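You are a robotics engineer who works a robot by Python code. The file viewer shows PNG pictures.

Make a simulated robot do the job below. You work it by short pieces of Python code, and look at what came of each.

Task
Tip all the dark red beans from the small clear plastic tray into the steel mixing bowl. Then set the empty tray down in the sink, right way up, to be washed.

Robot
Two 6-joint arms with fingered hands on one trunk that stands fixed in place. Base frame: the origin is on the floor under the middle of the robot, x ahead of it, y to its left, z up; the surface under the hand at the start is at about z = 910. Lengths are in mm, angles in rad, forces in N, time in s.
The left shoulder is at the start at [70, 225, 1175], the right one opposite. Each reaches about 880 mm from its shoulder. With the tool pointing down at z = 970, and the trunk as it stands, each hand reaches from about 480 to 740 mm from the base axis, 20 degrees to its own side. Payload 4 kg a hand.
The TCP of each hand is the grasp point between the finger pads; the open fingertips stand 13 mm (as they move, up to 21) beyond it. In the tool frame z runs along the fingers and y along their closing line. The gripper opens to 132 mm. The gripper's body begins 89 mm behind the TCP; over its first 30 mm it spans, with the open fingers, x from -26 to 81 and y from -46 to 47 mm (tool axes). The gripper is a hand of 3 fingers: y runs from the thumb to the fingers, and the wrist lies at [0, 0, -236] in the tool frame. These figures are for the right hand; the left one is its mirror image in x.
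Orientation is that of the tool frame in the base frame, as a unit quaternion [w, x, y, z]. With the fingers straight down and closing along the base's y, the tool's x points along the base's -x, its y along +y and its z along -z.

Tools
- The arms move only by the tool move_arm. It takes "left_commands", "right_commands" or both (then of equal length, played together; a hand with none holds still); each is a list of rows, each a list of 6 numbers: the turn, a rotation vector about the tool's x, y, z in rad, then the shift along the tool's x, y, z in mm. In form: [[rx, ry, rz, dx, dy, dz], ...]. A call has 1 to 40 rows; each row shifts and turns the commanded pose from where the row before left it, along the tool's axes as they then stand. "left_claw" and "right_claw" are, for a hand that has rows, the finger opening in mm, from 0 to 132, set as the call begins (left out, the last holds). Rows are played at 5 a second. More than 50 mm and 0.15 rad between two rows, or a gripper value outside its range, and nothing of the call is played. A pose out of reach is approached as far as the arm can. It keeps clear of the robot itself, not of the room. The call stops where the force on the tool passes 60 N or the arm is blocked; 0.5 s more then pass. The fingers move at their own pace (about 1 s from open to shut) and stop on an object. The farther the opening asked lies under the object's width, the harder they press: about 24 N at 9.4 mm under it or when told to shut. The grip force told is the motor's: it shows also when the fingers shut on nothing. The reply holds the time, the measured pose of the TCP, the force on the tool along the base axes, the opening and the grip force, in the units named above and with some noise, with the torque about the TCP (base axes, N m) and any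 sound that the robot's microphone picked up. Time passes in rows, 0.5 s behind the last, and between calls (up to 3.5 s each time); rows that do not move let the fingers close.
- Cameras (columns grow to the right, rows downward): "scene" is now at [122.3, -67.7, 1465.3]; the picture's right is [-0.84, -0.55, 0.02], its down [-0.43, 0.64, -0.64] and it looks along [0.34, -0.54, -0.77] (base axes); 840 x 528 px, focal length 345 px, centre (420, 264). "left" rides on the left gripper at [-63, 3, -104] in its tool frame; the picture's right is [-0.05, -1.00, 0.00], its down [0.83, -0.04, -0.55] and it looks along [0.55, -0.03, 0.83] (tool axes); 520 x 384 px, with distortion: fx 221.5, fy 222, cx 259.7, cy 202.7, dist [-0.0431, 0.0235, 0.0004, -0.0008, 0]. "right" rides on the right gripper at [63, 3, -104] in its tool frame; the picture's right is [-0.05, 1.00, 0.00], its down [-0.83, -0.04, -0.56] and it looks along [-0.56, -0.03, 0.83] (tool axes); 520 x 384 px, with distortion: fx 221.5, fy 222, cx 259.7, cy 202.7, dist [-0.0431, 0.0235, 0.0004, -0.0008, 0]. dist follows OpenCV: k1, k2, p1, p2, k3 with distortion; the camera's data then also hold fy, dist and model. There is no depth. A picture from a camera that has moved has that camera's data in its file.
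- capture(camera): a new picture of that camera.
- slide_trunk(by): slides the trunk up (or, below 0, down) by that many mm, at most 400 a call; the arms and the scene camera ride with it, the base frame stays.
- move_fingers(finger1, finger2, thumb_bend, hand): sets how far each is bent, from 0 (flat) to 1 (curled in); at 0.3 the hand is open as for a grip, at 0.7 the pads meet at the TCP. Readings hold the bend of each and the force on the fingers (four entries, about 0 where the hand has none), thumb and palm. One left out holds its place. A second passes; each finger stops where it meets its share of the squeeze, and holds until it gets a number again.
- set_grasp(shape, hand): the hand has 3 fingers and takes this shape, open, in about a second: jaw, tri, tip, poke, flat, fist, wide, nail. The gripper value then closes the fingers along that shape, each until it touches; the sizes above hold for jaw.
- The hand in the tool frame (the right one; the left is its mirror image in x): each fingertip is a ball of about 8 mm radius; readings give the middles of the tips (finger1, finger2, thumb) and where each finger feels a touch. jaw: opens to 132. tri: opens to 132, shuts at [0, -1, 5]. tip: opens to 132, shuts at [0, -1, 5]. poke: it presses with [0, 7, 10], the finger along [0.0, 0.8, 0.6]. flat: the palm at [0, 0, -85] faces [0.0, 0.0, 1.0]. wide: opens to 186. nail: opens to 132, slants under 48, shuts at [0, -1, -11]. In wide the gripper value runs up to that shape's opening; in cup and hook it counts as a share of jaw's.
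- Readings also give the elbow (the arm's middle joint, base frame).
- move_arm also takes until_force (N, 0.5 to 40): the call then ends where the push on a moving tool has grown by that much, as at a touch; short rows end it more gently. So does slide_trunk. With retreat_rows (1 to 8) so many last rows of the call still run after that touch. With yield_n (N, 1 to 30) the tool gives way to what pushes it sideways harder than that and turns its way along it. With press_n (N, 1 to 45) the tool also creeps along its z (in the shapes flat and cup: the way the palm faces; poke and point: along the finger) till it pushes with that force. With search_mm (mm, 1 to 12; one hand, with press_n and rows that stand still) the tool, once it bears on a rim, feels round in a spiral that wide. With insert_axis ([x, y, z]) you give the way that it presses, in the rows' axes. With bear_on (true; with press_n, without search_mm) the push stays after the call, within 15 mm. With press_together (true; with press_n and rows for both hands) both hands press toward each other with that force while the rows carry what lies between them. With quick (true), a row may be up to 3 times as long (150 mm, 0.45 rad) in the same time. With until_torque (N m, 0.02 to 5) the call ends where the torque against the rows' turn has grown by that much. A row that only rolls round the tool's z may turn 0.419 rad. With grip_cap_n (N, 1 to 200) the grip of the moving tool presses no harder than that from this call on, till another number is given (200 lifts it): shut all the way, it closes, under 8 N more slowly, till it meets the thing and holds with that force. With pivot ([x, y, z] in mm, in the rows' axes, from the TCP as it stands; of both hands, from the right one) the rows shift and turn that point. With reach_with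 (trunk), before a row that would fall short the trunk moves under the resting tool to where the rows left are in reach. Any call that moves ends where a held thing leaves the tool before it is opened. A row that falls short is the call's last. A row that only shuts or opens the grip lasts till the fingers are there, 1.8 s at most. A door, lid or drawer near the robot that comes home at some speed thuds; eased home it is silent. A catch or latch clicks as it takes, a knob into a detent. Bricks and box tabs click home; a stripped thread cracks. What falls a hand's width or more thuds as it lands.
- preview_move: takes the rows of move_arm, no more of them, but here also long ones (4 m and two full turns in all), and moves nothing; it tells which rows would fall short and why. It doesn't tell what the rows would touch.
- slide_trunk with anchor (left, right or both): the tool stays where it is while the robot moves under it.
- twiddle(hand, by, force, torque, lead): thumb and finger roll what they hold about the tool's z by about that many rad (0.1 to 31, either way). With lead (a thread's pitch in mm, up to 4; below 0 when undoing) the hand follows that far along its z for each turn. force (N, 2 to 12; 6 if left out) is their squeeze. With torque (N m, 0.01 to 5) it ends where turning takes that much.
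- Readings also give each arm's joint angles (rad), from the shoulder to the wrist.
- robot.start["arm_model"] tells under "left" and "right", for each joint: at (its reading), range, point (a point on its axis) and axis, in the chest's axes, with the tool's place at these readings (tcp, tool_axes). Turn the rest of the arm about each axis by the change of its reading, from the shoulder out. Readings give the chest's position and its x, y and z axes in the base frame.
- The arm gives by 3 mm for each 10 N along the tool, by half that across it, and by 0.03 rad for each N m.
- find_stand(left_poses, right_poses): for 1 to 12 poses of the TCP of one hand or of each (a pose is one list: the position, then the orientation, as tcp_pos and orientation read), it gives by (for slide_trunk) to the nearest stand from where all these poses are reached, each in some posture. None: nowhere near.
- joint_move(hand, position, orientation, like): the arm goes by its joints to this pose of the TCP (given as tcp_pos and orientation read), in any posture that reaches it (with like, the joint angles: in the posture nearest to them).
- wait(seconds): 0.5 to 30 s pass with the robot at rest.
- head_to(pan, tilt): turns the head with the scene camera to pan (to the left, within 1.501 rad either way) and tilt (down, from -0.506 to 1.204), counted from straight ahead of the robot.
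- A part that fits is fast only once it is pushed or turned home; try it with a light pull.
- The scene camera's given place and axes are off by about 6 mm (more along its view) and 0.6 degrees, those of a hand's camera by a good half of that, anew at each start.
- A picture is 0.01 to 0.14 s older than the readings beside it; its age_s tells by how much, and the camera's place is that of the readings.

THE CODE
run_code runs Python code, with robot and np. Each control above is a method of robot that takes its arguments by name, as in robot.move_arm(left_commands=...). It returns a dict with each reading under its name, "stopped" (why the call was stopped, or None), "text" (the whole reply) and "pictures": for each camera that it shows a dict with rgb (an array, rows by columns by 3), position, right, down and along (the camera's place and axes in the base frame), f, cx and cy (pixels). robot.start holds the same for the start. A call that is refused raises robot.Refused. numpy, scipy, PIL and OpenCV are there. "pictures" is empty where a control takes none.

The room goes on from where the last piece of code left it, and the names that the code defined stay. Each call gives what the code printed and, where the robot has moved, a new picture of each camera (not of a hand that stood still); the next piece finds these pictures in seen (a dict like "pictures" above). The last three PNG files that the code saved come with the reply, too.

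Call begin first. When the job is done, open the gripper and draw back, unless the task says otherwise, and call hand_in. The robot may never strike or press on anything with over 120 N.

Request:
begin()

```text
The code runs in /workdir/runs/start0.
time: 0.0
left_tcp_pos: [548.6, 225.6, 1246.1]
left_orientation: [0.0, 0.0, 1.0, 0.0]
left_contact_force: [0.5, 0.5, 0.3]
left_wrist_torque: [-0.02, 0.01, -0.02]
left_gripper_width: 131.8
left_grip_force: 0.0
left_shape: jaw
left_bend: [0.3, 0.3, 0.3]
left_finger forces: [0.1, 0.0, 0.1, 0.0, 0.1, 0.1]
left_fingertips: [[-11.9, 74.7, 4.6], [11.5, 73.9, 5.0], [-0.7, -74.7, 4.2]]
left_joint angles: [2.815, 0.0, 0.0, 1.271, 0.0, -1.529, 1.571]
left_elbow: [201.7, 225.4, 1470.4]
right_tcp_pos: [431.4, -462.5, 1346.5]
right_orientation: [-0.028, -0.003, 1.0, -0.002]
right_contact_force: [0.4, -0.1, -0.4]
right_wrist_torque: [-0.05, 0.04, -0.01]
right_gripper_width: 131.9
right_grip_force: 0.0
right_shape: jaw
right_bend: [0.3, 0.3, 0.3]
right_finger forces: [0.0, 0.1, 0.0, 0.0, 0.0, 0.0]
right_fingertips: [[12.1, 73.6, 4.9], [-12.0, 73.5, 4.1], [-0.3, -74.5, 3.6]]
right_joint angles: [3.0, 0.475, 0.0, 1.007, -0.518, -1.963, -1.845]
right_elbow: [141.4, -372.0, 1453.2]
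trunk travel left (down, up): [-708.0, 132.0]
chest position: [22.4, 1.3, 1173.3]
chest axes: [[0.9998, 0.0004, -0.0191], [-0.0004, 1.0, 0.0], [0.0191, 0.0, 0.9998]]
head pan, tilt: [-0.991, 0.869]
at 0 s; pictures: scene, right, left
```

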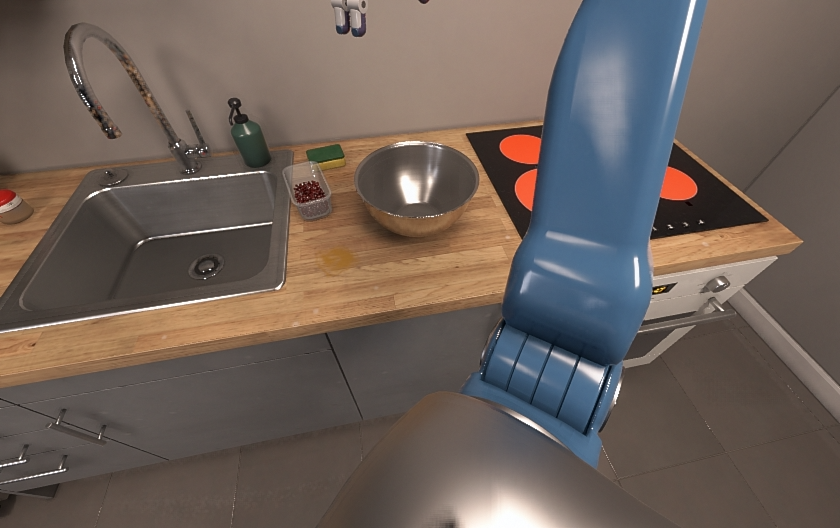

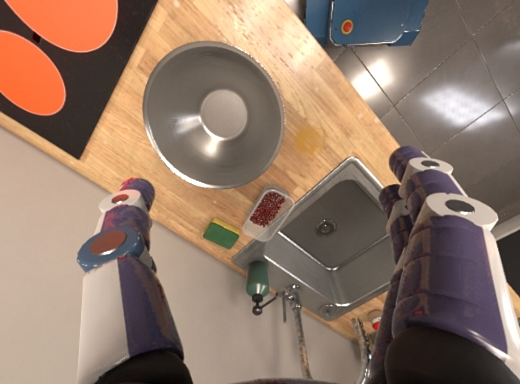

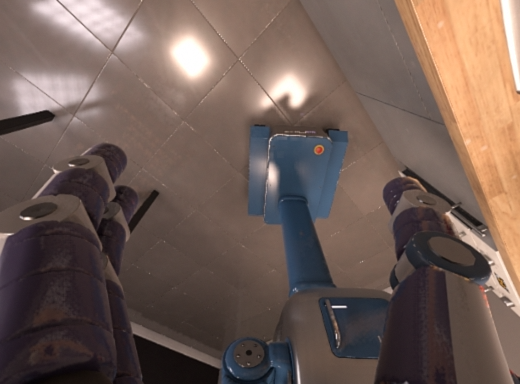

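```python
import numpy as np, cv2
from PIL import Image
np.set_printoptions(precision=3, suppress=True)
S=robot.start
print(S.keys())
for k,p in S['pictures'].items():
    print(k,{a:b for a,b in p.items() if a!='rgb'})
print(S['arm_model'])
def crop(p,box,sc,name):
    im=Image.fromarray(p['rgb']).crop(box)
    im=im.resize((im.width*sc,im.height*sc),Image.BICUBIC); im.save(name)
crop(S['pictures']['scene'],(200,80,500,300),4,'a.png')
crop(S['pictures']['right'],(130,30,390,330),4,'b.png')
```

```text
dict_keys(['stopped', 'text', 'time', 'left_tcp_pos', 'left_orientation', 'left_contact_force', 'left_wrist_torque', 'left_gripper_width', 'left_grip_force', 'left_shape', 'left_bend', 'left_finger forces', 'left_fingertips', 'left_joint angles', 'left_elbow', 'right_tcp_pos', 'right_orientation', 'right_contact_force', 'right_wrist_torque', 'right_gripper_width', 'right_grip_force', 'right_shape', 'right_bend', 'right_finger forces', 'right_fingertips', 'right_joint angles', 'right_elbow', 'trunk travel left (down, up)', 'chest position', 'chest axes', 'head pan, tilt', 'pictures', 'arm_model'])
scene {'position': array([ 122.3,  -67.7, 1465.3]), 'right': array([-0.836, -0.548,  0.016]), 'down': array([-0.431,  0.639, -0.637]), 'along': array([ 0.339, -0.539, -0.771]), 'f': 344.9, 'cx': 420.0, 'cy': 264.0, 'age_s': 0.032}
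right {'position': array([ 375.6, -458.2, 1453.5]), 'right': array([ 0.047,  0.999, -0.006]), 'down': array([ 0.861, -0.037,  0.507]), 'along': array([ 0.507, -0.029, -0.862]), 'f': 221.5, 'cx': 259.7, 'cy': 202.7, 'fy': 222.0, 'dist': array([-0.043,  0.024,  0.   , -0.001,  0.   ]), 'model': 'radial', 'age_s': 0.043}
left {'position': array([ 610.2,  229.5, 1350.6]), 'right': array([ 0.051, -0.999, -0.002]), 'down': array([-0.829, -0.044,  0.557]), 'along': array([-0.556, -0.026, -0.83 ]), 'f': 221.5, 'cx': 259.7, 'cy': 202.7, 'fy': 222.0, 'dist': array([-0.043,  0.024,  0.   , -0.001,  0.   ]), 'model': 'radial', 'age_s': 0.021}
{'left': {'at': [2.81609, 0.0, 0.0, 1.27008, 0.0, -1.52838, 1.5708], 'range': [[-1.15192, 2.96706], [-0.40143, 2.56563], [0.0, 0.0], [0.03491, 2.51327], [-2.86234, 2.86234], [-2.00713, 2.00713], [-3.00197, 3.00197]], 'point': [[47.6, 155.0, 1.4], [47.6, 225.0, 1.4], [76.8, 225.0, 93.6], [173.5, 225.0, 299.8], [275.3, 225.0, 329.2], [491.1, 225.0, 328.0], [493.1, 225.0, 273.0]], 'axis': [[0.0, -1.0, 0.0], [-0.9534, 0.0, 0.3017], [0.0, 0.0, 0.0], [0.0, 1.0, 0.0], [-1.0, 0.0, 0.0058], [0.0, -1.0, 0.0], [-0.0366, 0.0, 0.9993]], 'slides': [False, False, False, False, False, False, False], 'tcp': [499.8, 225.0, 91.8], 'tool_axes': [[-0.9993, 0.0, -0.0366], [0.0, 1.0, 0.0], [0.0366, 0.0, -0.9993]]}, 'right': {'at': [3.00092, 0.47473, 0.0, 1.00723, -0.51801, -1.96419, -1.84481], 'range': [[-1.15192, 2.96706], [-0.40143, 2.56563], [0.0, 0.0], [0.03491, 2.51327], [-2.86234, 2.86234], [-2.00713, 2.00713], [-3.00197, 3.00197]], 'point': [[47.6, -155.0, 1.4], [47.6, -225.0, 1.4], [58.0, -269.2, 86.8], [112.2, -372.4, 282.5], [190.1, -408.8, 344.3], [383.7, -461.5, 424.0], [382.7, -461.7, 369.0]], 'axis': [[0.0, -1.0, 0.0], [0.9926, 0.0, -0.1214], [0.0, 0.0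, 0.0], [0.0555, 0.8895, 0.4537], [0.8968, -0.2442, 0.3691], [-0.2656, -0.9641, 0.0075], [-0.0169, -0.0031, -0.9999]], 'slides': [False, False, False, False, False, False, False], 'tcp': [379.7, -462.3, 187.7], 'tool_axes': [[-0.9998, -0.0051, 0.0169], [-0.0051, 1.0, -0.0031], [-0.0169, -0.0031, -0.9999]]}}
at 0 s; pictures: a.png, b.png
```

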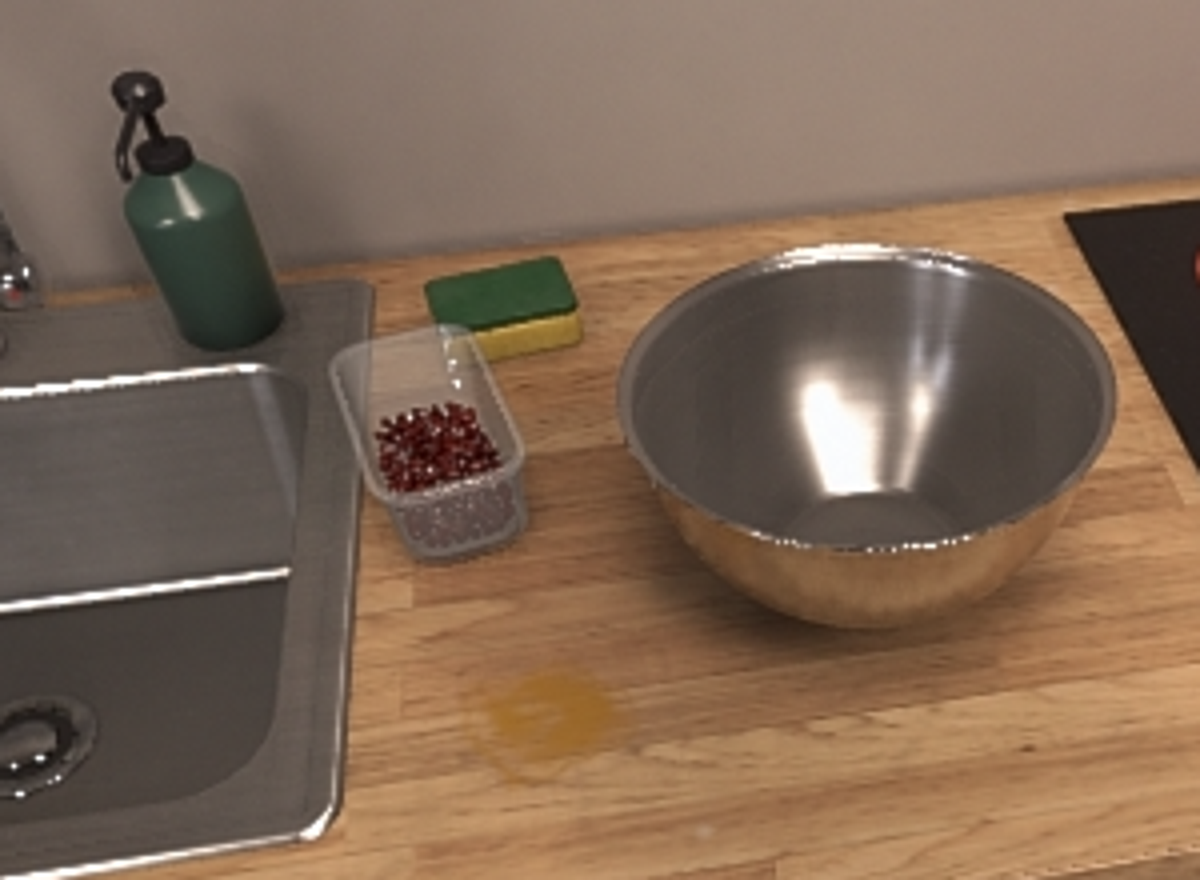

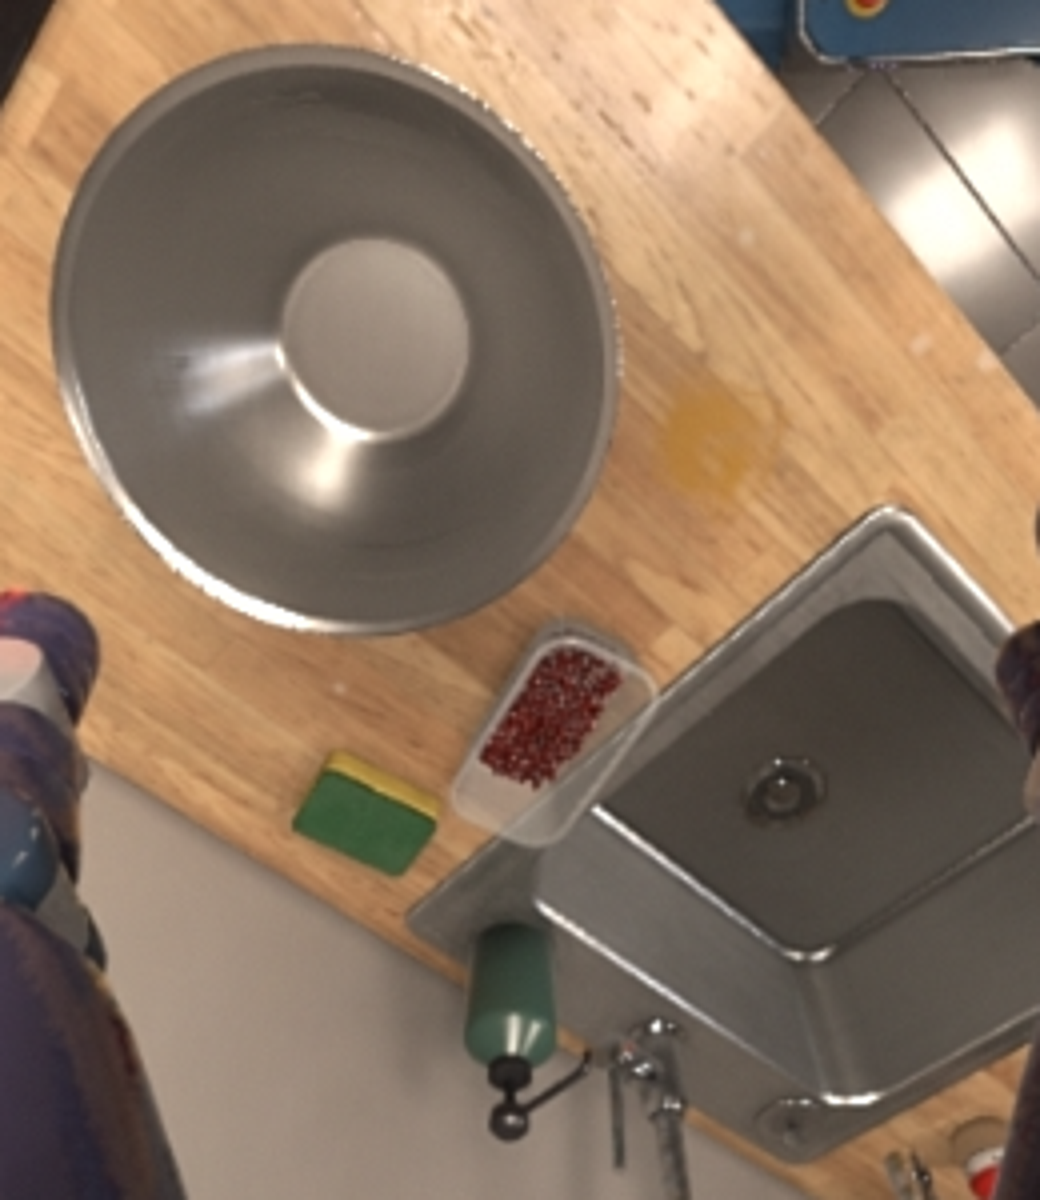

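```python
from scipy.spatial.transform import Rotation as Rot
from scipy.optimize import least_squares
def Kd(p):
    K=np.array([[p['f'],0,p['cx']],[0,p.get('fy',p['f']),p['cy']],[0,0,1.]])
    d=np.array(p.get('dist',np.zeros(5)),float)
    return K,d
def Rc(p):
    M=np.array([p['right'],p['down'],p['along']],float).T
    u,s,vt=np.linalg.svd(M); return u@vt
def ray(p,uv):
    K,d=Kd(p)
    n=cv2.undistortPoints(np.array([[uv]],float),K,d)[0,0]
    v=Rc(p)@np.array([n[0],n[1],1.]); return np.array(p['position'],float),v/np.linalg.norm(v)
def onz(p,uv,z):
    o,v=ray(p,uv); return o+v*(z-o[2])/v[2]
def proj(p,X):
    K,d=Kd(p); X=np.atleast_2d(np.array(X,float))
    Xc=(X-p['position'])@Rc(p)
    return cv2.projectPoints(Xc,np.zeros(3),np.zeros(3),K,d)[0][:,0]
def tri(*obs):
    A=np.zeros((3,3));b=np.zeros(3);rs=[]
    for p,uv in obs:
        o,v=ray(p,uv);M=np.eye(3)-np.outer(v,v);A+=M;b+=M@o;rs.append((o,M))
    X=np.linalg.solve(A,b); return X,[round(np.linalg.norm(M@(X-o)),1) for o,M in rs]
s0=S['pictures']['scene'];r0=S['pictures']['right']
a=lambda x,y:(200+x/4-.5+.125,80+y/4-.5+.125)
b=lambda x,y:(130+x/4-.5+.125,30+y/4-.5+.125)
for n,pa,pb in [('sink front corner',(325,838),(888,505)),('sink back corner',(372,284),(406,918)),('stain',(550,718),(712,440)),('hob corner',(1064,215),None),('tray far L',(338,358),(545,845)),('tray far R',(460,328),(455,805)),('tray near R',(520,462),(555,630)),('tray near L',(388,500),(655,685)),('drain',(22,742),(785,790)),('pump',(137,92),(510,1120)),('sponge',(553,257),(293,825))]:
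    if pb is None: print(n,tri((s0,a(*pa)),(r0,(80,159))))
    else: print(n,tri((s0,a(*pa)),(r0,b(*pb))))
print('front edge',[onz(s0,uv,910) for uv in [(0,376),(300,328),(500,293),(800,241)]])
print('wall',[onz(s0,uv,910) for uv in [(30,173),(300,147),(480,125)]])
```

```text
sink front corner (array([ 556.945, -245.177,  920.611]), [np.float64(7.2), np.float64(7.2)])
sink back corner (array([ 872.835, -579.452,  936.281]), [np.float64(9.2), np.float64(9.2)])
stain (array([ 511.394, -357.976,  928.438]), [np.float64(5.9), np.float64(5.9)])
hob corner (array([ 529.11 , -929.523,  927.802]), [np.float64(10.5), np.float64(10.5)])
tray far L (array([ 761.998, -466.3  ,  985.611]), [np.float64(8.4), np.float64(8.4)])
tray far R (array([ 722.068, -524.399,  988.922]), [np.float64(9.4), np.float64(9.4)])
tray near R (array([ 604.353, -454.034,  986.192]), [np.float64(4.7), np.float64(4.7)])
tray near L (array([ 644.358, -394.524,  983.574]), [np.float64(5.8), np.float64(5.8)])
drain (array([ 885.214, -238.473,  776.839]), [np.float64(5.7), np.float64(5.7)])
pump (array([ 910.378, -494.636, 1089.936]), [np.float64(6.7), np.float64(6.7)])
sponge (array([ 759.   , -643.496,  961.559]), [np.float64(7.0), np.float64(7.0)])
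front edge [array([800.229, 119.412, 910.   ]), array([ 463.711, -210.477,  910.   ]), array([ 195.995, -482.392,  910.   ]), array([-309.982, -994.45 ,  910.   ])]
wall [array([1373.172, -146.305,  910.   ]), array([ 891.721, -628.039,  910.   ]), array([  521.372, -1036.755,   910.   ])]
at 0 s; pictures: none, as the robot has not moved
```

```python
# bowl rim fit from both pictures
rim_s=[a(*q) for q in [(617,400),(650,318),(750,262),(860,244),(980,262),(1075,320),(1116,400),(1090,470),(1000,530),(880,551),(750,538),(665,488)]]
rim_r=[b(*q) for q in [(52,310),(100,150),(200,68),(310,43),(450,80),(570,200),(622,360),(585,500),(500,595),(360,635),(200,583),(90,450)]]
def fitcirc(obs,x0):
    def f(x):
        return [np.linalg.norm(onz(p,uv,x[2])[:2]-x[:2])-x[3] for p,uvs in obs for uv in uvs]
    r=least_squares(f,x0);return r.x,np.abs(r.fun).max()
print(fitcirc([(s0,rim_s),(r0,rim_r)],[500,-590,1030,145]))
AM=S['arm_model']['right']
CH=np.array(S['chest position']);CR=np.array(S['chest axes']).T
LO=np.array(AM['range'])[:,0];HI=np.array(AM['range'])[:,1]
def fk(q,dz=0,full=False):
    R=np.eye(3);t=np.zeros(3);pts=[]
    for i in range(7):
        p=np.array(AM['point'][i]);ax=np.array(AM['axis'][i])
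        pts.append(R@p+t)
        if np.linalg.norm(ax)<.5: continue
        Ri=Rot.from_rotvec(ax/np.linalg.norm(ax)*(q[i]-AM['at'][i])).as_matrix()
        t=t+R@(p-Ri@p);R=R@Ri
    W=lambda v:CR@(CH+np.array([0,0,dz])+CR@v)
    P=W(R@np.array(AM['tcp'])+t);Rt=CR@CR@R@np.array(AM['tool_axes']).T
    return (P,Rt,np.array([W(v) for v in pts])) if full else (P,Rt)
def q2R(q): return Rot.from_quat([q[1],q[2],q[3],q[0]]).as_matrix()
def R2q(R):
    x=Rot.from_matrix(R).as_quat();return [float(x[3]),float(x[0]),float(x[1]),float(x[2])]
idx=[0,1,3,4,5,6]
def ik(P,R,q0,dz=0):
    q0=np.array(q0,float)
    def f(x):
        q=q0.copy();q[idx]=x;p,r=fk(q,dz)
        return np.r_[p-P,200*Rot.from_matrix(r@R.T).as_rotvec()]
    r=least_squares(f,np.clip(q0[idx],LO[idx]+1e-3,HI[idx]-1e-3),bounds=(LO[idx],HI[idx]))
    q=q0.copy();q[idx]=r.x;return q,np.linalg.norm(r.fun)
def ori(yaw,dep,roll=0):
    y,d=np.radians([yaw,dep])
    z=np.array([np.cos(d)*np.cos(y),np.cos(d)*np.sin(y),-np.sin(d)]);x=np.array([np.sin(d)*np.cos(y),np.sin(d)*np.sin(y),np.cos(d)])
    return np.array([x,np.cross(z,x),z]).T@Rot.from_rotvec([0,0,np.radians(roll)]).as_matrix()
q0=np.array(S['right_joint angles'])
print(fk(q0),q2R(S['right_orientation']))
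qs=np.array([2,0.4,0,1.2,0,-.5,1.3])
for n,P,R in [('grasp',(675,-455,955),ori(-31,45)),('above',(640,-435,1100),ori(-31,45)),('sink',(810,-245,790),ori(0,45)),('sink',(810,-245,790),ori(0,50)),('pour0',(500,-590,1100),ori(-40,45))]:
    for s in (qs,[2,.4,0,1.2,0,.5,1.3],[2,.4,0,1.2,2,.5,-1.3],[2,.4,0,1.2,-2,.5,2.3]):
        q,e=ik(np.array(P,float),R,s);print(n,q,round(e,1),fk(q,full=True)[2][[3,5]].round().tolist())
```

```text
(array([ 447.218, -548.908, 1044.317,  125.329]), np.float64(7.764476158903392))
(array([ 432.186, -460.848, 1345.354]), array([[-0.998, -0.006, -0.055],
       [-0.006,  1.   , -0.003],
       [ 0.055, -0.003, -0.999]])) [[-0.998 -0.006 -0.056]
 [-0.006  1.    -0.004]
 [ 0.056 -0.004 -0.998]]
grasp [ 2.383  0.49   0.     1.584 -1.536 -0.368  3.002] 27.7 [[314.0, -375.0, 1354.0], [556.0, -387.0, 1147.0]]
grasp [2.385 0.492 0.    1.71  1.005 0.44  0.486] 0.0 [[313.0, -376.0, 1354.0], [532.0, -369.0, 1122.0]]
grasp [2.385 0.492 0.    1.71  1.005 0.44  0.486] 0.0 [[313.0, -376.0, 1354.0], [532.0, -369.0, 1122.0]]
grasp [ 2.383  0.49   0.     1.584 -1.536 -0.368  3.002] 27.7 [[314.0, -375.0, 1354.0], [556.0, -387.0, 1147.0]]
above [ 2.795  0.495  0.     1.832 -1.544 -0.56   3.002] 3.5 [[222.0, -377.0, 1427.0], [499.0, -351.0, 1271.0]]
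above [ 2.796  0.495  0.     1.847  1.545  0.561 -0.082] 0.0 [[222.0, -377.0, 1427.0], [497.0, -349.0, 1267.0]]
above [ 2.796  0.495  0.     1.847  1.545  0.561 -0.082] 0.0 [[222.0, -377.0, 1427.0], [497.0, -349.0, 1267.0]]
above [ 2.795  0.495  0.     1.832 -1.544 -0.56   3.002] 3.5 [[222.0, -377.0, 1427.0], [499.0, -351.0, 1271.0]]
sink [ 1.71   0.042  0.     0.993 -0.282  0.091  1.819] 0.0 [[416.0, -237.0, 1181.0], [643.0, -245.0, 957.0]]
sink [ 1.71   0.042  0.     0.993 -0.282  0.091  1.819] 0.0 [[416.0, -237.0, 1181.0], [643.0, -245.0, 957.0]]
sink [ 1.71   0.042  0.     0.993  2.858 -0.091 -1.321] 0.0 [[416.0, -237.0, 1181.0], [643.0, -245.0, 957.0]]
sink [ 1.71   0.042  0.     0.993 -0.282  0.091  1.819] 0.0 [[416.0, -237.0, 1181.0], [643.0, -245.0, 957.0]]
sink [ 1.702  0.04   0.     0.915  0.299 -0.074  1.239] 0.0 [[416.0, -236.0, 1179.0], [658.0, -245.0, 971.0]]
sink [ 1.702  0.04   0.     0.915  0.299 -0.074  1.239] 0.0 [[416.0, -236.0, 1179.0], [658.0, -245.0, 971.0]]
sink [ 1.709  0.027  0.     0.937  2.862  0.045 -1.314] 6.0 [[416.0, -232.0, 1181.0], [655.0, -238.0, 969.0]]
sink [ 1.717  0.039  0.     0.97  -1.463  0.018  3.002] 7.1 [[416.0, -236.0, 1183.0], [649.0, -244.0, 966.0]]
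pour0 [ 2.967  0.95   0.     1.803 -1.776 -1.108  2.869] 65.7 [[158.0, -486.0, 1350.0], [463.0, -450.0, 1265.0]]
pour0 [ 2.967  0.95   0.     1.802  1.366  1.109 -0.273] 65.8 [[158.0, -486.0, 1350.0], [463.0, -450.0, 1265.0]]
pour0 [ 2.967  0.95   0.     1.802  1.366  1.109 -0.273] 65.8 [[158.0, -486.0, 1350.0], [463.0, -450.0, 1265.0]]
pour0 [ 2.967  0.95   0.     1.803 -1.776 -1.108  2.869] 65.7 [[158.0, -486.0, 1350.0], [463.0, -450.0, 1265.0]]
at 0 s; pictures: none, as the robot has not moved
```

```python
LAST=S
def cur():
    return np.array(LAST['right_tcp_pos'],float),q2R(LAST['right_orientation'])
def rows_for(poses,start=None,ds=30,da=0.11):
    P,R=start if start is not None else cur(); rows=[]
    for P1,R1 in poses:
        P1=np.array(P1,float); rv=Rot.from_matrix(R.T@R1).as_rotvec()
        n=max(1,int(np.ceil(max(np.linalg.norm(P1-P)/ds,np.linalg.norm(rv)/da))))
        d=(P1-P)/n
        for i in range(n):
            rows.append([float(v) for v in np.r_[rv/n,R.T@d]])
            R=R@Rot.from_rotvec(rv/n).as_matrix();P=P+d
    return rows
def show(r):
    print('stopped',r['stopped'],'t',r['time'])
    for k in ['right_tcp_pos','right_orientation','right_contact_force','right_wrist_torque','right_gripper_width','right_grip_force','right_joint angles','right_finger forces','right_fingertips','chest position']:
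        print('  ',k,r.get(k))
    for l in r['text'].split('\n'):
        if any(w in l.lower() for w in ['sound','heard','short','touch','note']): print('  !',l)
def go(poses,ds=30,da=0.11,quiet=False,**kw):
    global LAST
    rows=rows_for(poses,ds=ds,da=da)
    for i in range(0,len(rows),40):
        LAST=robot.move_arm(right_commands=rows[i:i+40],**kw)
        if LAST['stopped']: break
    if not quiet: show(LAST)
    P,R=cur();print('   err',P-np.array(poses[-1][0]),np.degrees(Rot.from_matrix(R@poses[-1][1].T).as_rotvec()))
    return LAST
V={}
def snap(name,cam='right'):
    p=robot.capture(camera=cam)['pictures'][cam];V[name]=p;Image.fromarray(p['rgb']).save('v_%s.jpg'%name,quality=95);return p
def big(name,fn,box=None,sc=3):
    p=V[name];h,w=p['rgb'].shape[:2];crop(p,box or (0,0,w,h),sc,fn)
V['r0']=r0;V['s0']=s0
tg=[((500,-430,1200),ori(180,90))]
print(robot.preview_move(right_commands=rows_for(tg))['text'])
go(tg); snap('r1'); big('r1','a.png')
print(LAST['text'])
```

```text
every row is in reach
right fingertips at the last pose, as now bent (base frame): [[487.0, -356.0, 1195.0], [511.0, -356.0, 1195.0], [499.0, -505.0, 1196.0]]
stopped None t 2.5
   right_tcp_pos [500.8, -430.9, 1200.3]
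   right_orientation [0.0, 0.0, 1.0, -0.002]
   right_contact_force [0.5, 0.1, -0.1]
   right_wrist_torque [-0.04, 0.04, -0.03]
   right_gripper_width 131.9
   right_grip_force 0.0
   right_joint angles [2.934, 0.532, 0.0, 1.403, -0.524, -1.487, -1.655]
   right_finger forces [0.1, 0.0, 0.1, 0.1, 0.1, 0.0]
   right_fingertips [[12.1, 73.6, 4.9], [-12.0, 73.5, 4.1], [-0.3, -74.5, 3.6]]
   chest position [22.1, 1.2, 1173.3]
   err [ 0.8 -0.9  0.3] [-0.229 -0.     0.   ]
time: 2.5
left_tcp_pos: [547.1, 224.5, 1247.4]
left_orientation: [-0.001, 0.0, 1.0, 0.0]
left_contact_force: [0.0, 0.3, -0.1]
left_wrist_torque: [0.03, 0.0, 0.02]
left_gripper_width: 131.8
left_grip_force: 0.1
left_shape: jaw
left_bend: [0.3, 0.3, 0.3]
left_finger forces: [0.0, 0.0, 0.0, 0.1, 0.0, 0.0]
left_fingertips: [[-11.9, 74.7, 4.6], [11.5, 73.9, 5.0], [-0.7, -74.7, 4.2]]
left_joint angles: [2.817, 0.0, 0.0, 1.274, 0.0, -1.527, 1.571]
left_elbow: [201.7, 225.4, 1470.4]
right_tcp_pos: [500.8, -430.9, 1200.3]
right_orientation: [0.0, 0.0, 1.0, -0.002]
right_contact_force: [0.5, 0.1, -0.1]
right_wrist_torque: [-0.04, 0.04, -0.03]
right_gripper_width: 131.9
right_grip_force: 0.0
right_shape: jaw
right_bend: [0.3, 0.3, 0.3]
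right_finger forces: [0.1, 0.0, 0.1, 0.1, 0.1, 0.0]
right_fingertips: [[12.1, 73.6, 4.9], [-12.0, 73.5, 4.1], [-0.3, -74.5, 3.6]]
right_joint angles: [2.934, 0.532, 0.0, 1.403, -0.524, -1.487, -1.655]
right_elbow: [159.0, -389.2, 1439.7]
right joints allow a turn about the tool's z of: [4.712, -1.222]
trunk travel left (down, up): [-708.0, 132.0]
chest position: [22.1, 1.2, 1173.3]
chest axes: [[0.9998, 0.0004, -0.0188], [-0.0004, 1.0, 0.0001], [0.0188, -0.0001, 0.9998]]
head pan, tilt: [-0.991, 0.869]
at 2 s; pictures: scene, right, a.png
```

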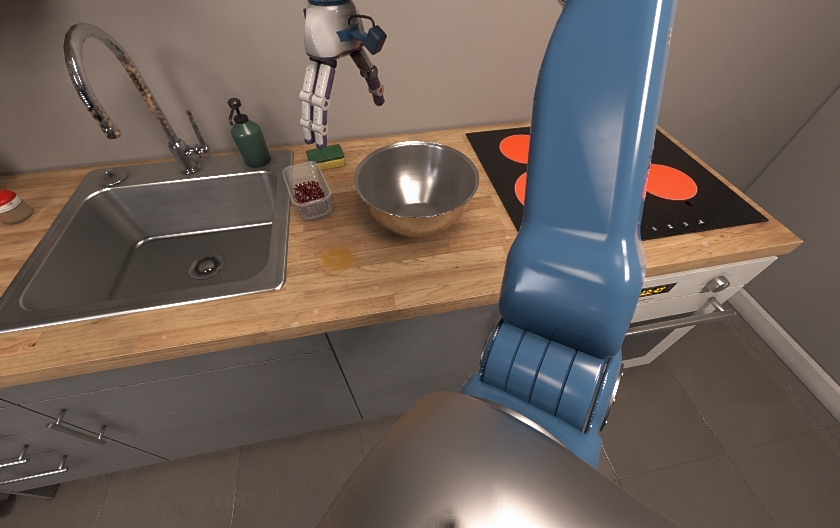

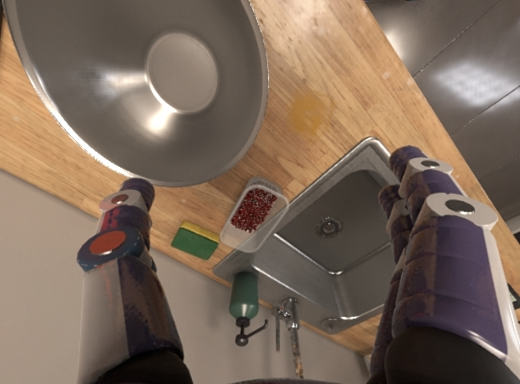

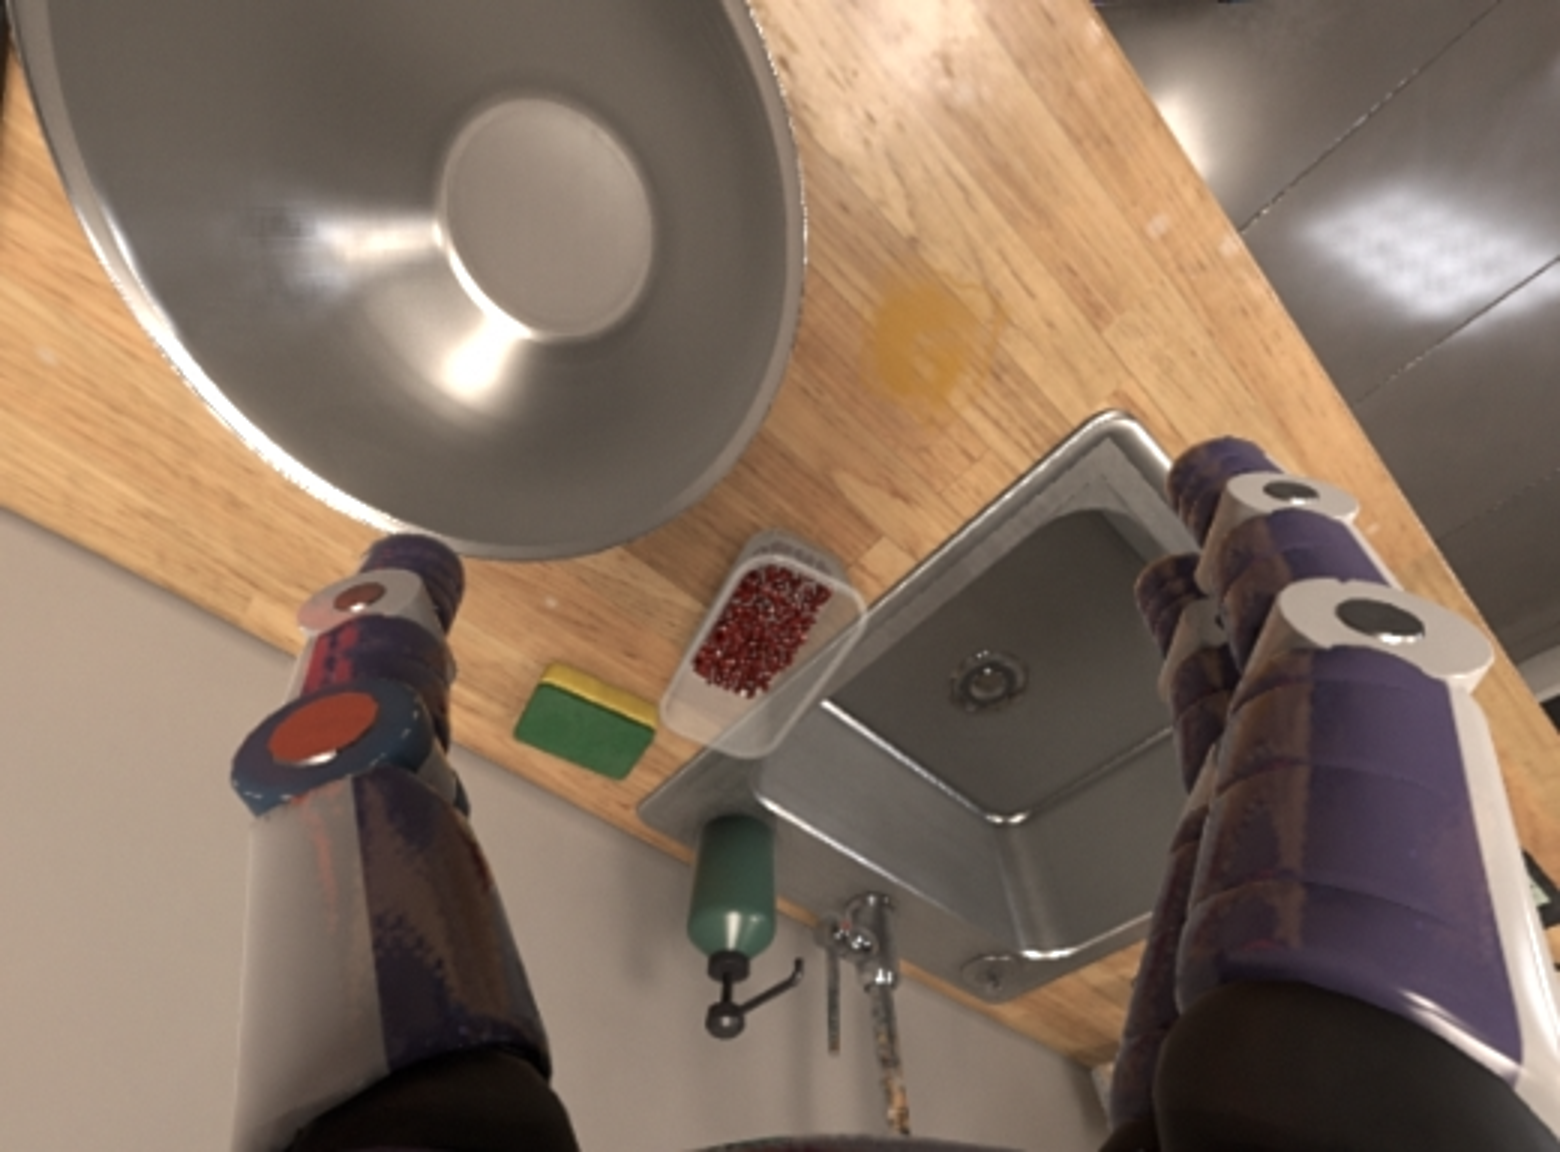

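```python
go([((560,-420,1150),ori(150,90))],quiet=True); snap('r2')
go([((560,-420,1150),ori(80,90))],quiet=True); snap('r3')
go([((560,-420,1150),ori(20,90)),((600,-420,1150),ori(-20,75))],quiet=True); snap('r4')
go([((660,-440,1130),ori(-25,55))]); snap('r5')
big('r2','a.png');big('r4','b.png');big('r5','c.png')
```

```text
err [-0.8  0.8 -1.7] [ 0.391  0.132 -0.128]
   err [-1.7 -0.9  1.3] [-0.028 -0.323  0.022]
   err [-0.1  1.1  0.7] [-0.108  0.191 -0.125]
stopped None t 11.9
   right_tcp_pos [661.7, -441.4, 1132.0]
   right_orientation [0.062, 0.932, -0.204, 0.291]
   right_contact_force [0.0, 0.2, -0.1]
   right_wrist_torque [-0.02, 0.01, 0.0]
   right_gripper_width 131.9
   right_grip_force 0.1
   right_joint angles [2.747, 0.463, 0.0, 1.559, -0.86, -0.642, 2.253]
   right_finger forces [0.1, 0.1, 0.0, 0.0, 0.0, 0.0]
   right_fingertips [[12.1, 73.6, 4.9], [-12.0, 73.5, 4.1], [-0.3, -74.5, 3.6]]
   chest position [22.8, 1.2, 1173.3]
   err [ 1.7 -1.4  2. ] [0.315 0.25  0.364]
at 12 s; pictures: scene, right, a.png, b.png, c.png
```

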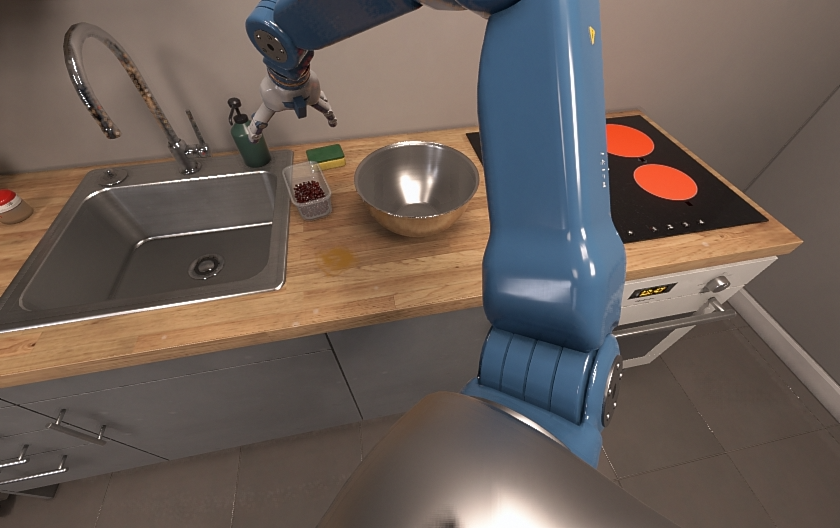

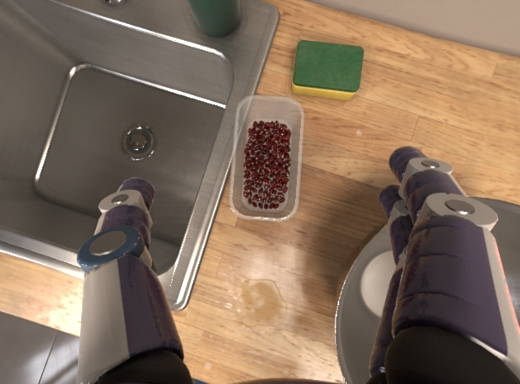

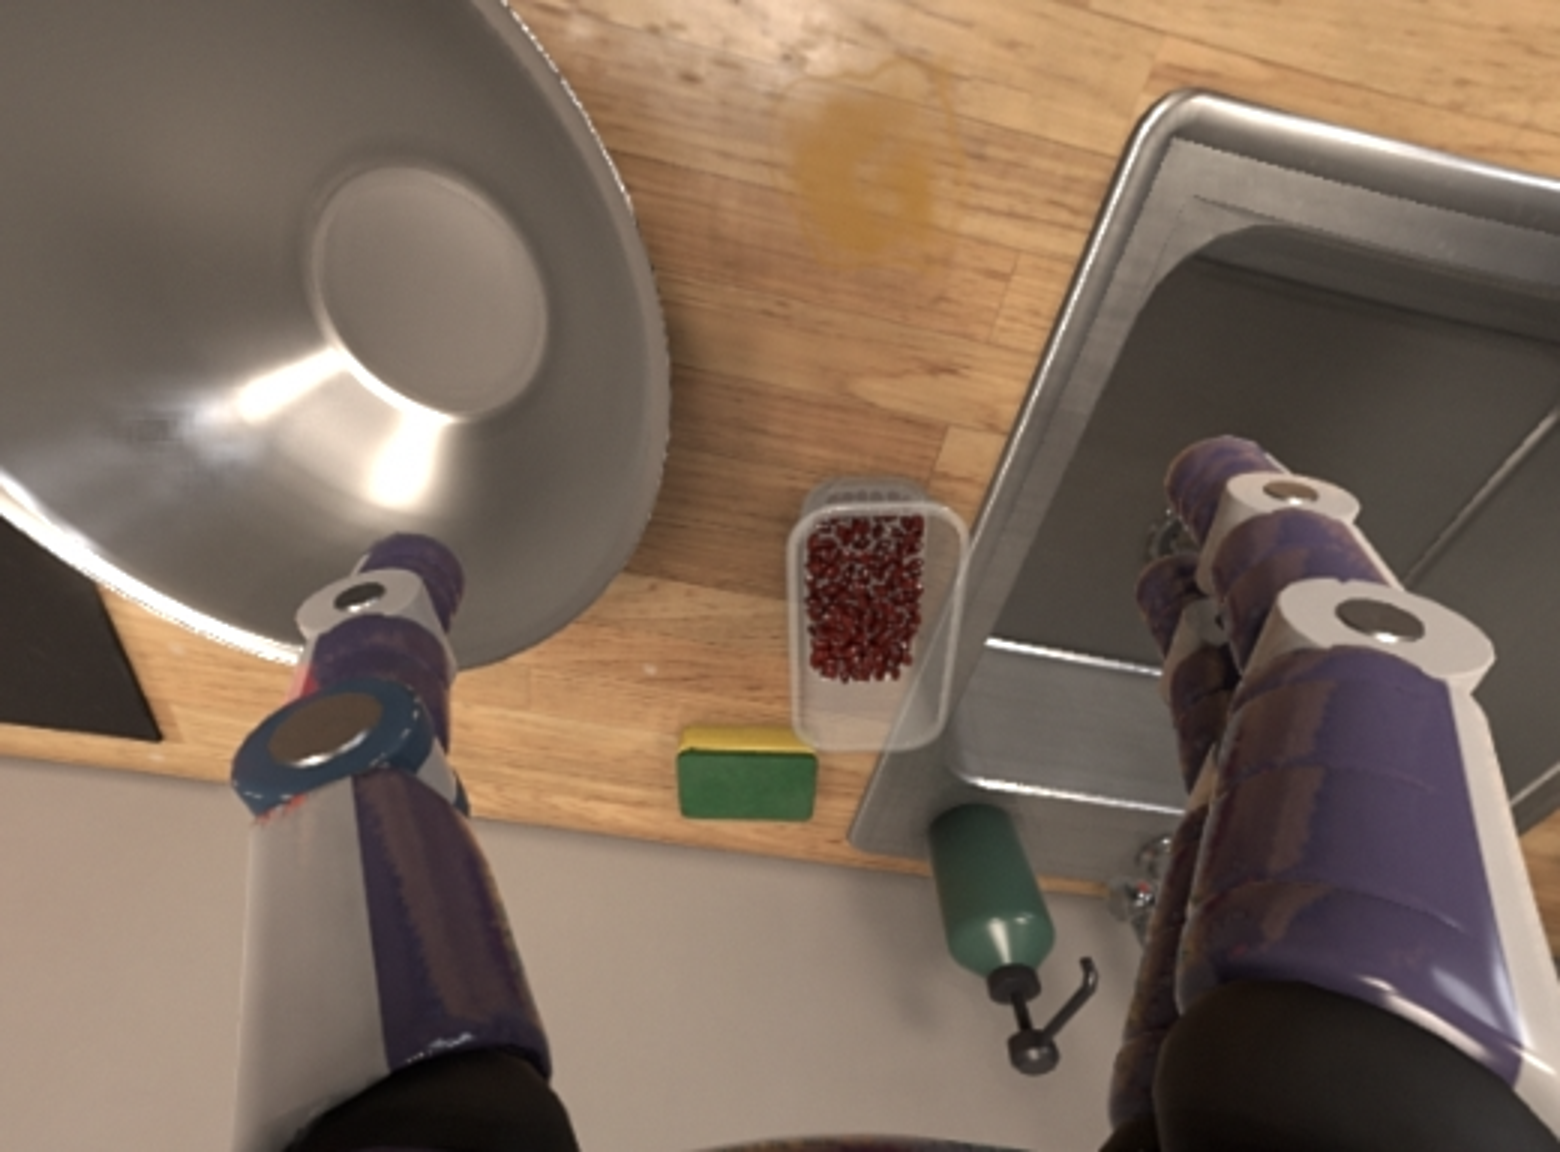

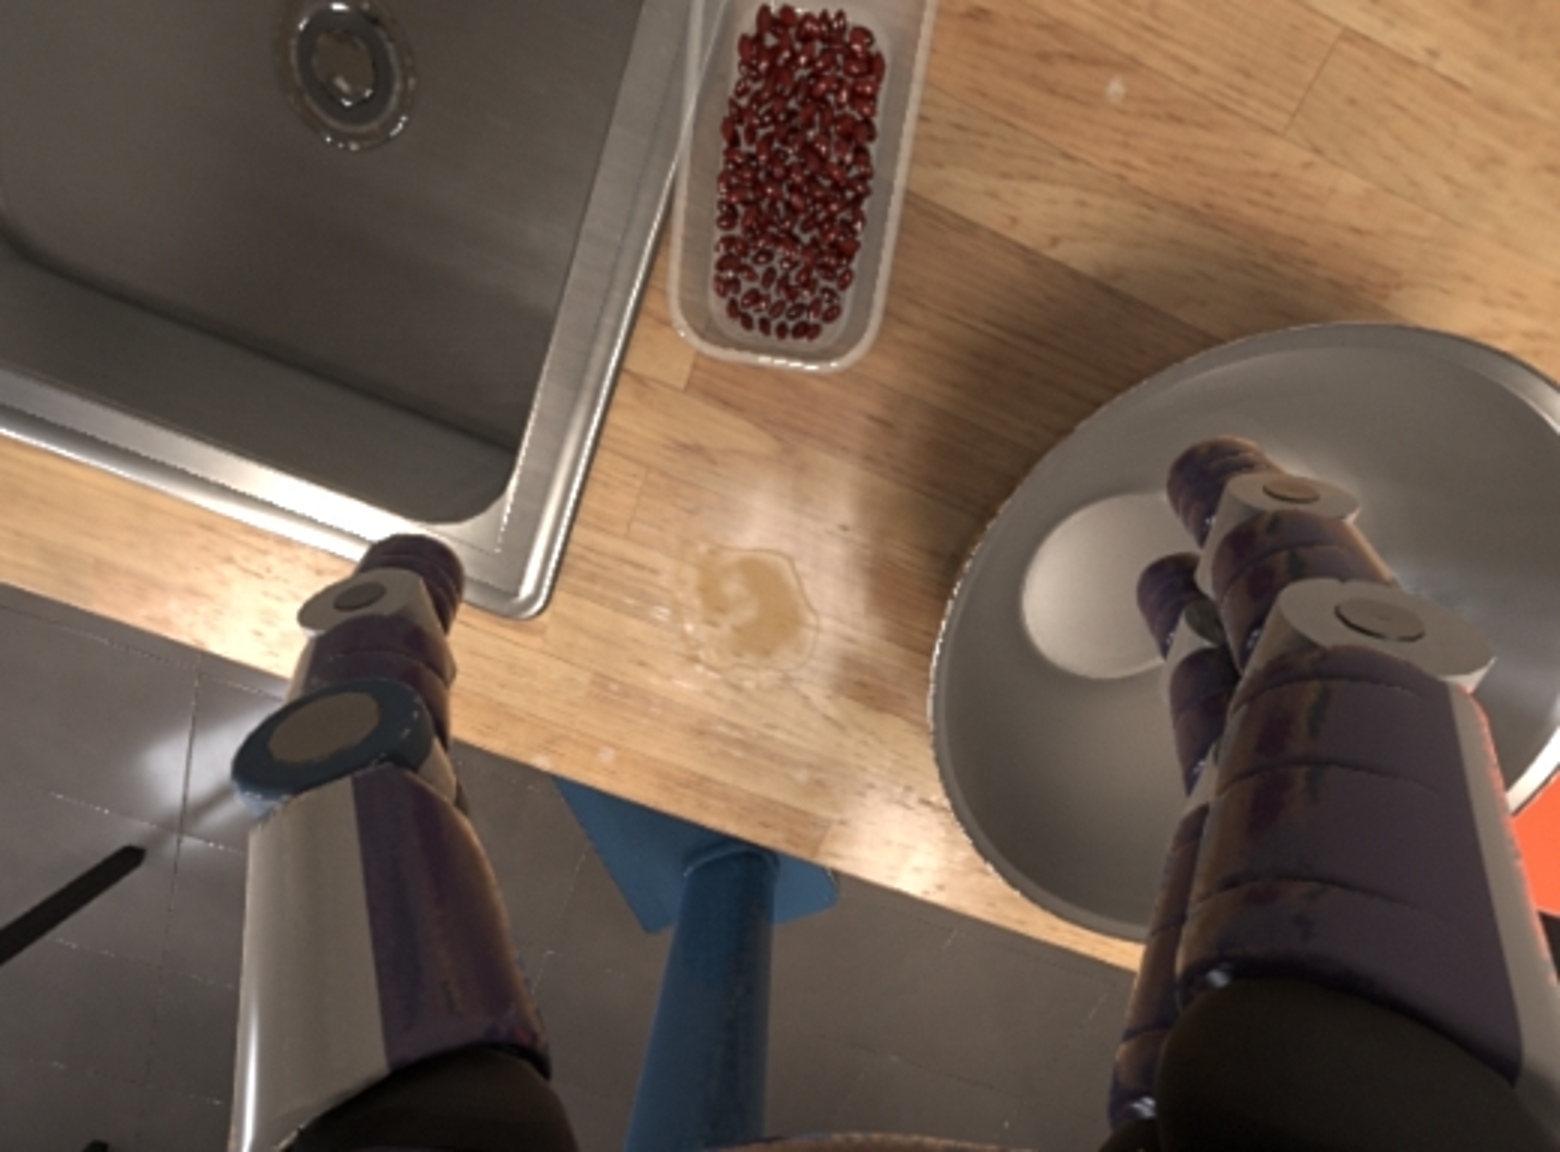

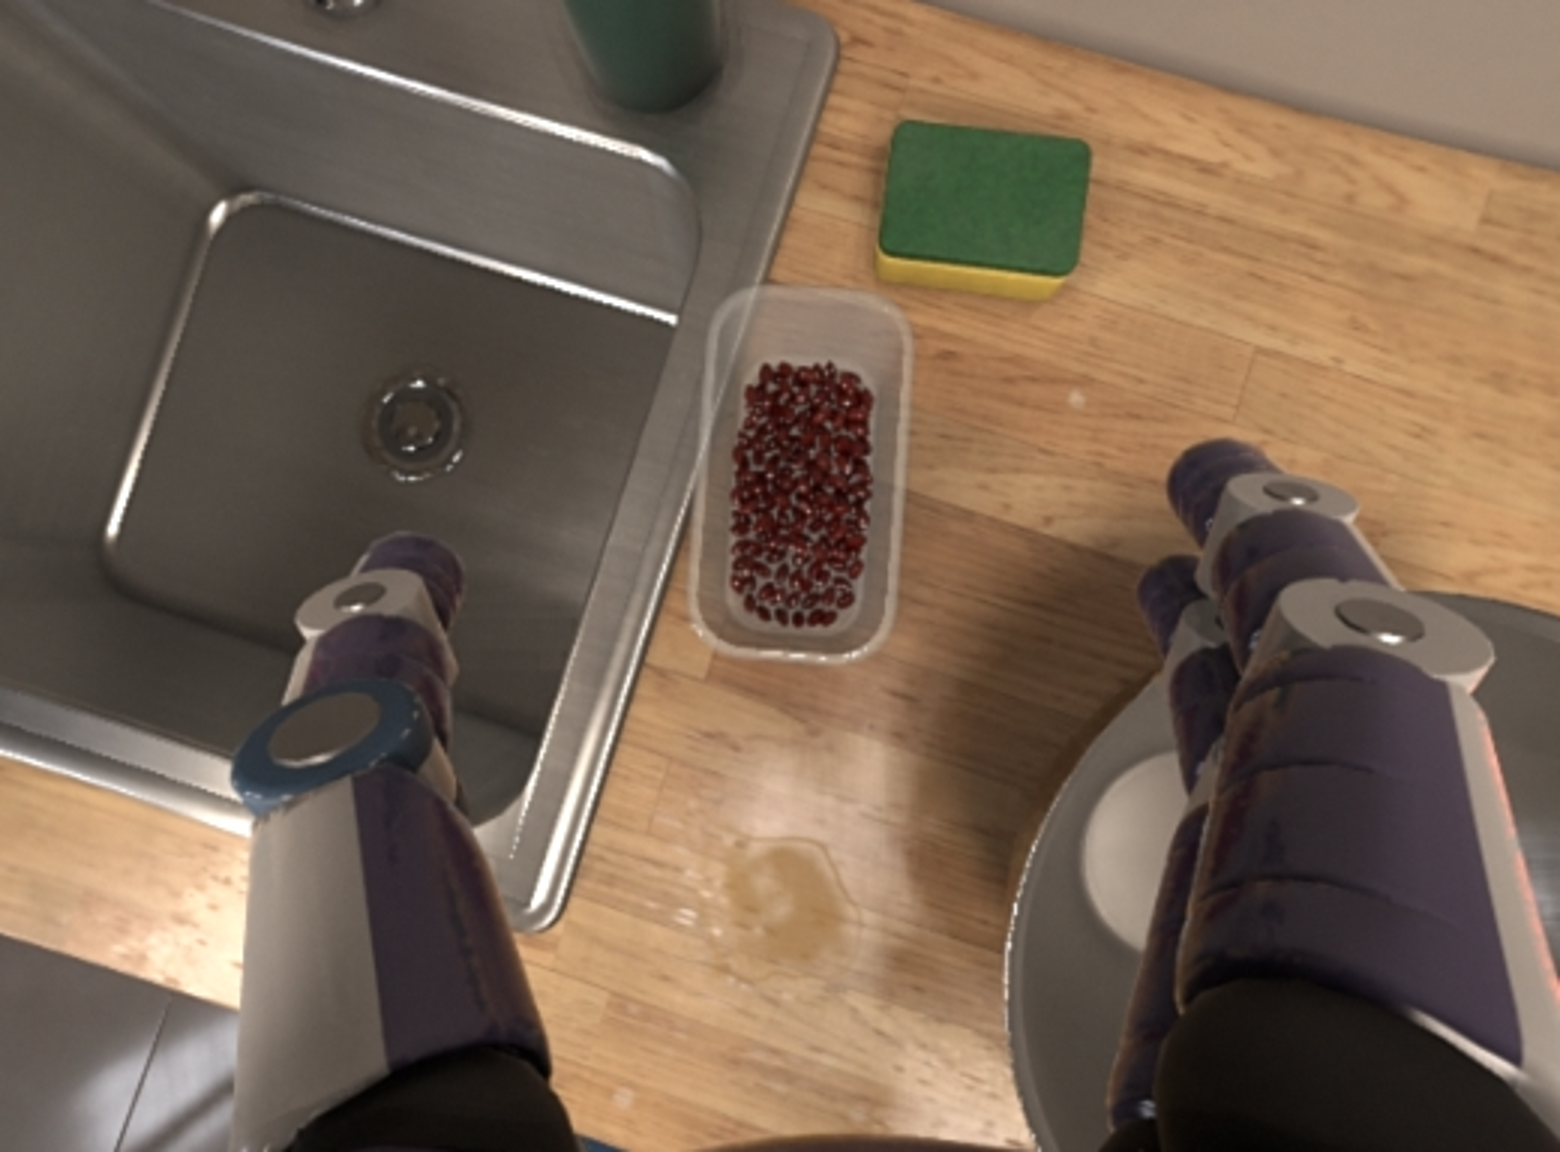

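```python
c3=lambda x,y:((x+.5)/3-.5,(y+.5)/3-.5)
def corr(p,m):
    p=dict(p);R=Rc(p);R2=R@Rot.from_rotvec(m[:3]).as_matrix()
    p['position']=np.array(p['position'])+R@m[3:6];p['right'],p['down'],p['along']=R2.T;return p
PTS={'spot':{'r0':b(339,688),'r1':c3(550,603),'r2':c3(649,669),'r4':c3(1115,90),'r5':c3(1076,398)},
'plank':{'r0':b(665,628),'r1':c3(884,540),'r2':c3(948,428),'r4':c3(684,390),'r5':c3(705,678)},
'drain':{'r0':b(785,790),'r1':c3(987,680),'r4':c3(345,68),'r5':c3(415,425)},
'spot2':{'r0':b(921,345),'r1':c3(1158,226),'r4':c3(606,755),'r5':c3(622,1098)},
'spot3':{'r0':b(746,236),'r1':c3(958,93),'r4':c3(799,774),'r5':c3(862,1114)}}
TR={'r1':[c3(*q) for q in [(697,640),(725,590),(770,550),(815,568),(865,612),(835,665),(800,718),(752,757),(700,742),(661,705)]],
'r2':[c3(*q) for q in [(787,560),(789,640),(792,710),(850,751),(900,749),(950,700),(962,620),(970,545),(900,501),(840,503)]],
'r4':[c3(*q) for q in [(690,40),(678,160),(668,280),(740,363),(810,372),(888,290),(912,150),(935,20)]],
'r5':[c3(*q) for q in [(706,350),(697,480),(688,610),(750,658),(830,663),(898,600),(907,470),(913,350),(850,289),(780,285)]]}
BW={'r0':rim_r,'r1':[c3(*q) for q in [(12,30),(60,180),(150,340),(260,450),(520,561),(640,540),(740,450),(806,260),(790,110),(752,5)]],
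'r2':[c3(*q) for q in [(505,5),(600,150),(660,300),(670,420),(630,560),(520,650),(250,648),(100,575),(5,510)]],
'r4':[c3(*q) for q in [(1555,378),(1370,322),(1200,350),(1070,435),(970,560),(929,720),(970,850),(1100,932)]],
'r5':[c3(*q) for q in [(1555,612),(1440,592),(1110,730),(1030,860),(1005,990),(1030,1140)]]}
def sdrr(X,t):
    cx,cy,z,yaw,hl,hw,rc=t
    d=X[:2]-[cx,cy];c,s=np.cos(yaw),np.sin(yaw);u=np.abs([c*d[0]+s*d[1],-s*d[0]+c*d[1]])-[hl-rc,hw-rc]
    return np.linalg.norm(np.maximum(u,0))+min(max(u),0)-rc
def res(x):
    m=x[:6];C={k:corr(V[k],m) for k in ['r0','r1','r2','r4','r5']};r=list(m[:3]/0.006)+list(m[3:]/3)
    for i,(n,o) in enumerate(PTS.items()):
        for k,uv in o.items(): r+=list((proj(C[k],x[17+3*i:20+3*i])[0]-uv)/0.8)
    for k,uvs in TR.items(): r+=[sdrr(onz(C[k],uv,x[8]),x[6:13])/1.2 for uv in uvs]
    for k,uvs in BW.items(): r+=[(np.linalg.norm(onz(C[k],uv,x[15])[:2]-x[13:15])-x[16])/1.2 for uv in uvs]
    return np.array(r)
x0=np.r_[np.zeros(6),683,-460,985,-.5,72,38,15,447,-549,1040,130,np.concatenate([tri(*[(V[k],uv) for k,uv in o.items()])[0] for o in PTS.values()])]
sol=least_squares(res,x0,loss='soft_l1',x_scale='jac');x=sol.x
print('mount',x[:6],'rms',np.sqrt(np.mean(sol.fun**2)),np.abs(sol.fun).max());print('tray',x[6:13],np.degrees(x[9]));print('bowl',x[13:17]);print(dict(zip(PTS,x[17:].reshape(-1,3))))
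MNT=x[:6];TRAY=x[6:13];BOWL=x[13:17]
C=lambda k:corr(V[k],MNT)
print('tray floor',[onz(C('r5'),c3(*q),914) for q in [(728,600),(800,636),(862,600),(872,400),(810,358),(742,400)]])
print('bowl floor',[onz(C('r1'),c3(*q),914) for q in [(438,220),(654,220),(540,95),(560,340)]])
```

```text
mount [-0.004 -0.004 -0.001 -4.029  1.838  3.566] rms 0.8504182789965403 4.505508728360563
tray [ 708.375 -462.436  969.218   -0.533   79.631   44.039 -155.798] -30.543116415698847
bowl [ 459.285 -553.675 1033.773  128.367]
{'spot': array([ 689.604, -610.263,  911.154]), 'plank': array([ 648.295, -378.13 ,  917.279]), 'drain': array([ 937.175, -226.047,  726.654]), 'spot2': array([ 475.496, -240.369,  911.126]), 'spot3': array([ 415.428, -347.252,  910.153])}
tray floor [array([ 678.713, -405.728,  914.   ]), array([ 646.101, -429.864,  914.   ]), array([ 648.032, -465.76 ,  914.   ]), array([ 735.49 , -516.438,  914.   ]), array([ 769.164, -498.5  ,  914.   ]), array([ 766.011, -458.05 ,  914.   ])]
bowl floor [array([ 453.021, -610.424,  914.   ]), array([ 459.784, -499.544,  914.   ]), array([ 405.751, -544.998,  914.   ]), array([ 514.882, -561.35 ,  914.   ])]
at 12 s; pictures: none, as the robot has not moved
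```

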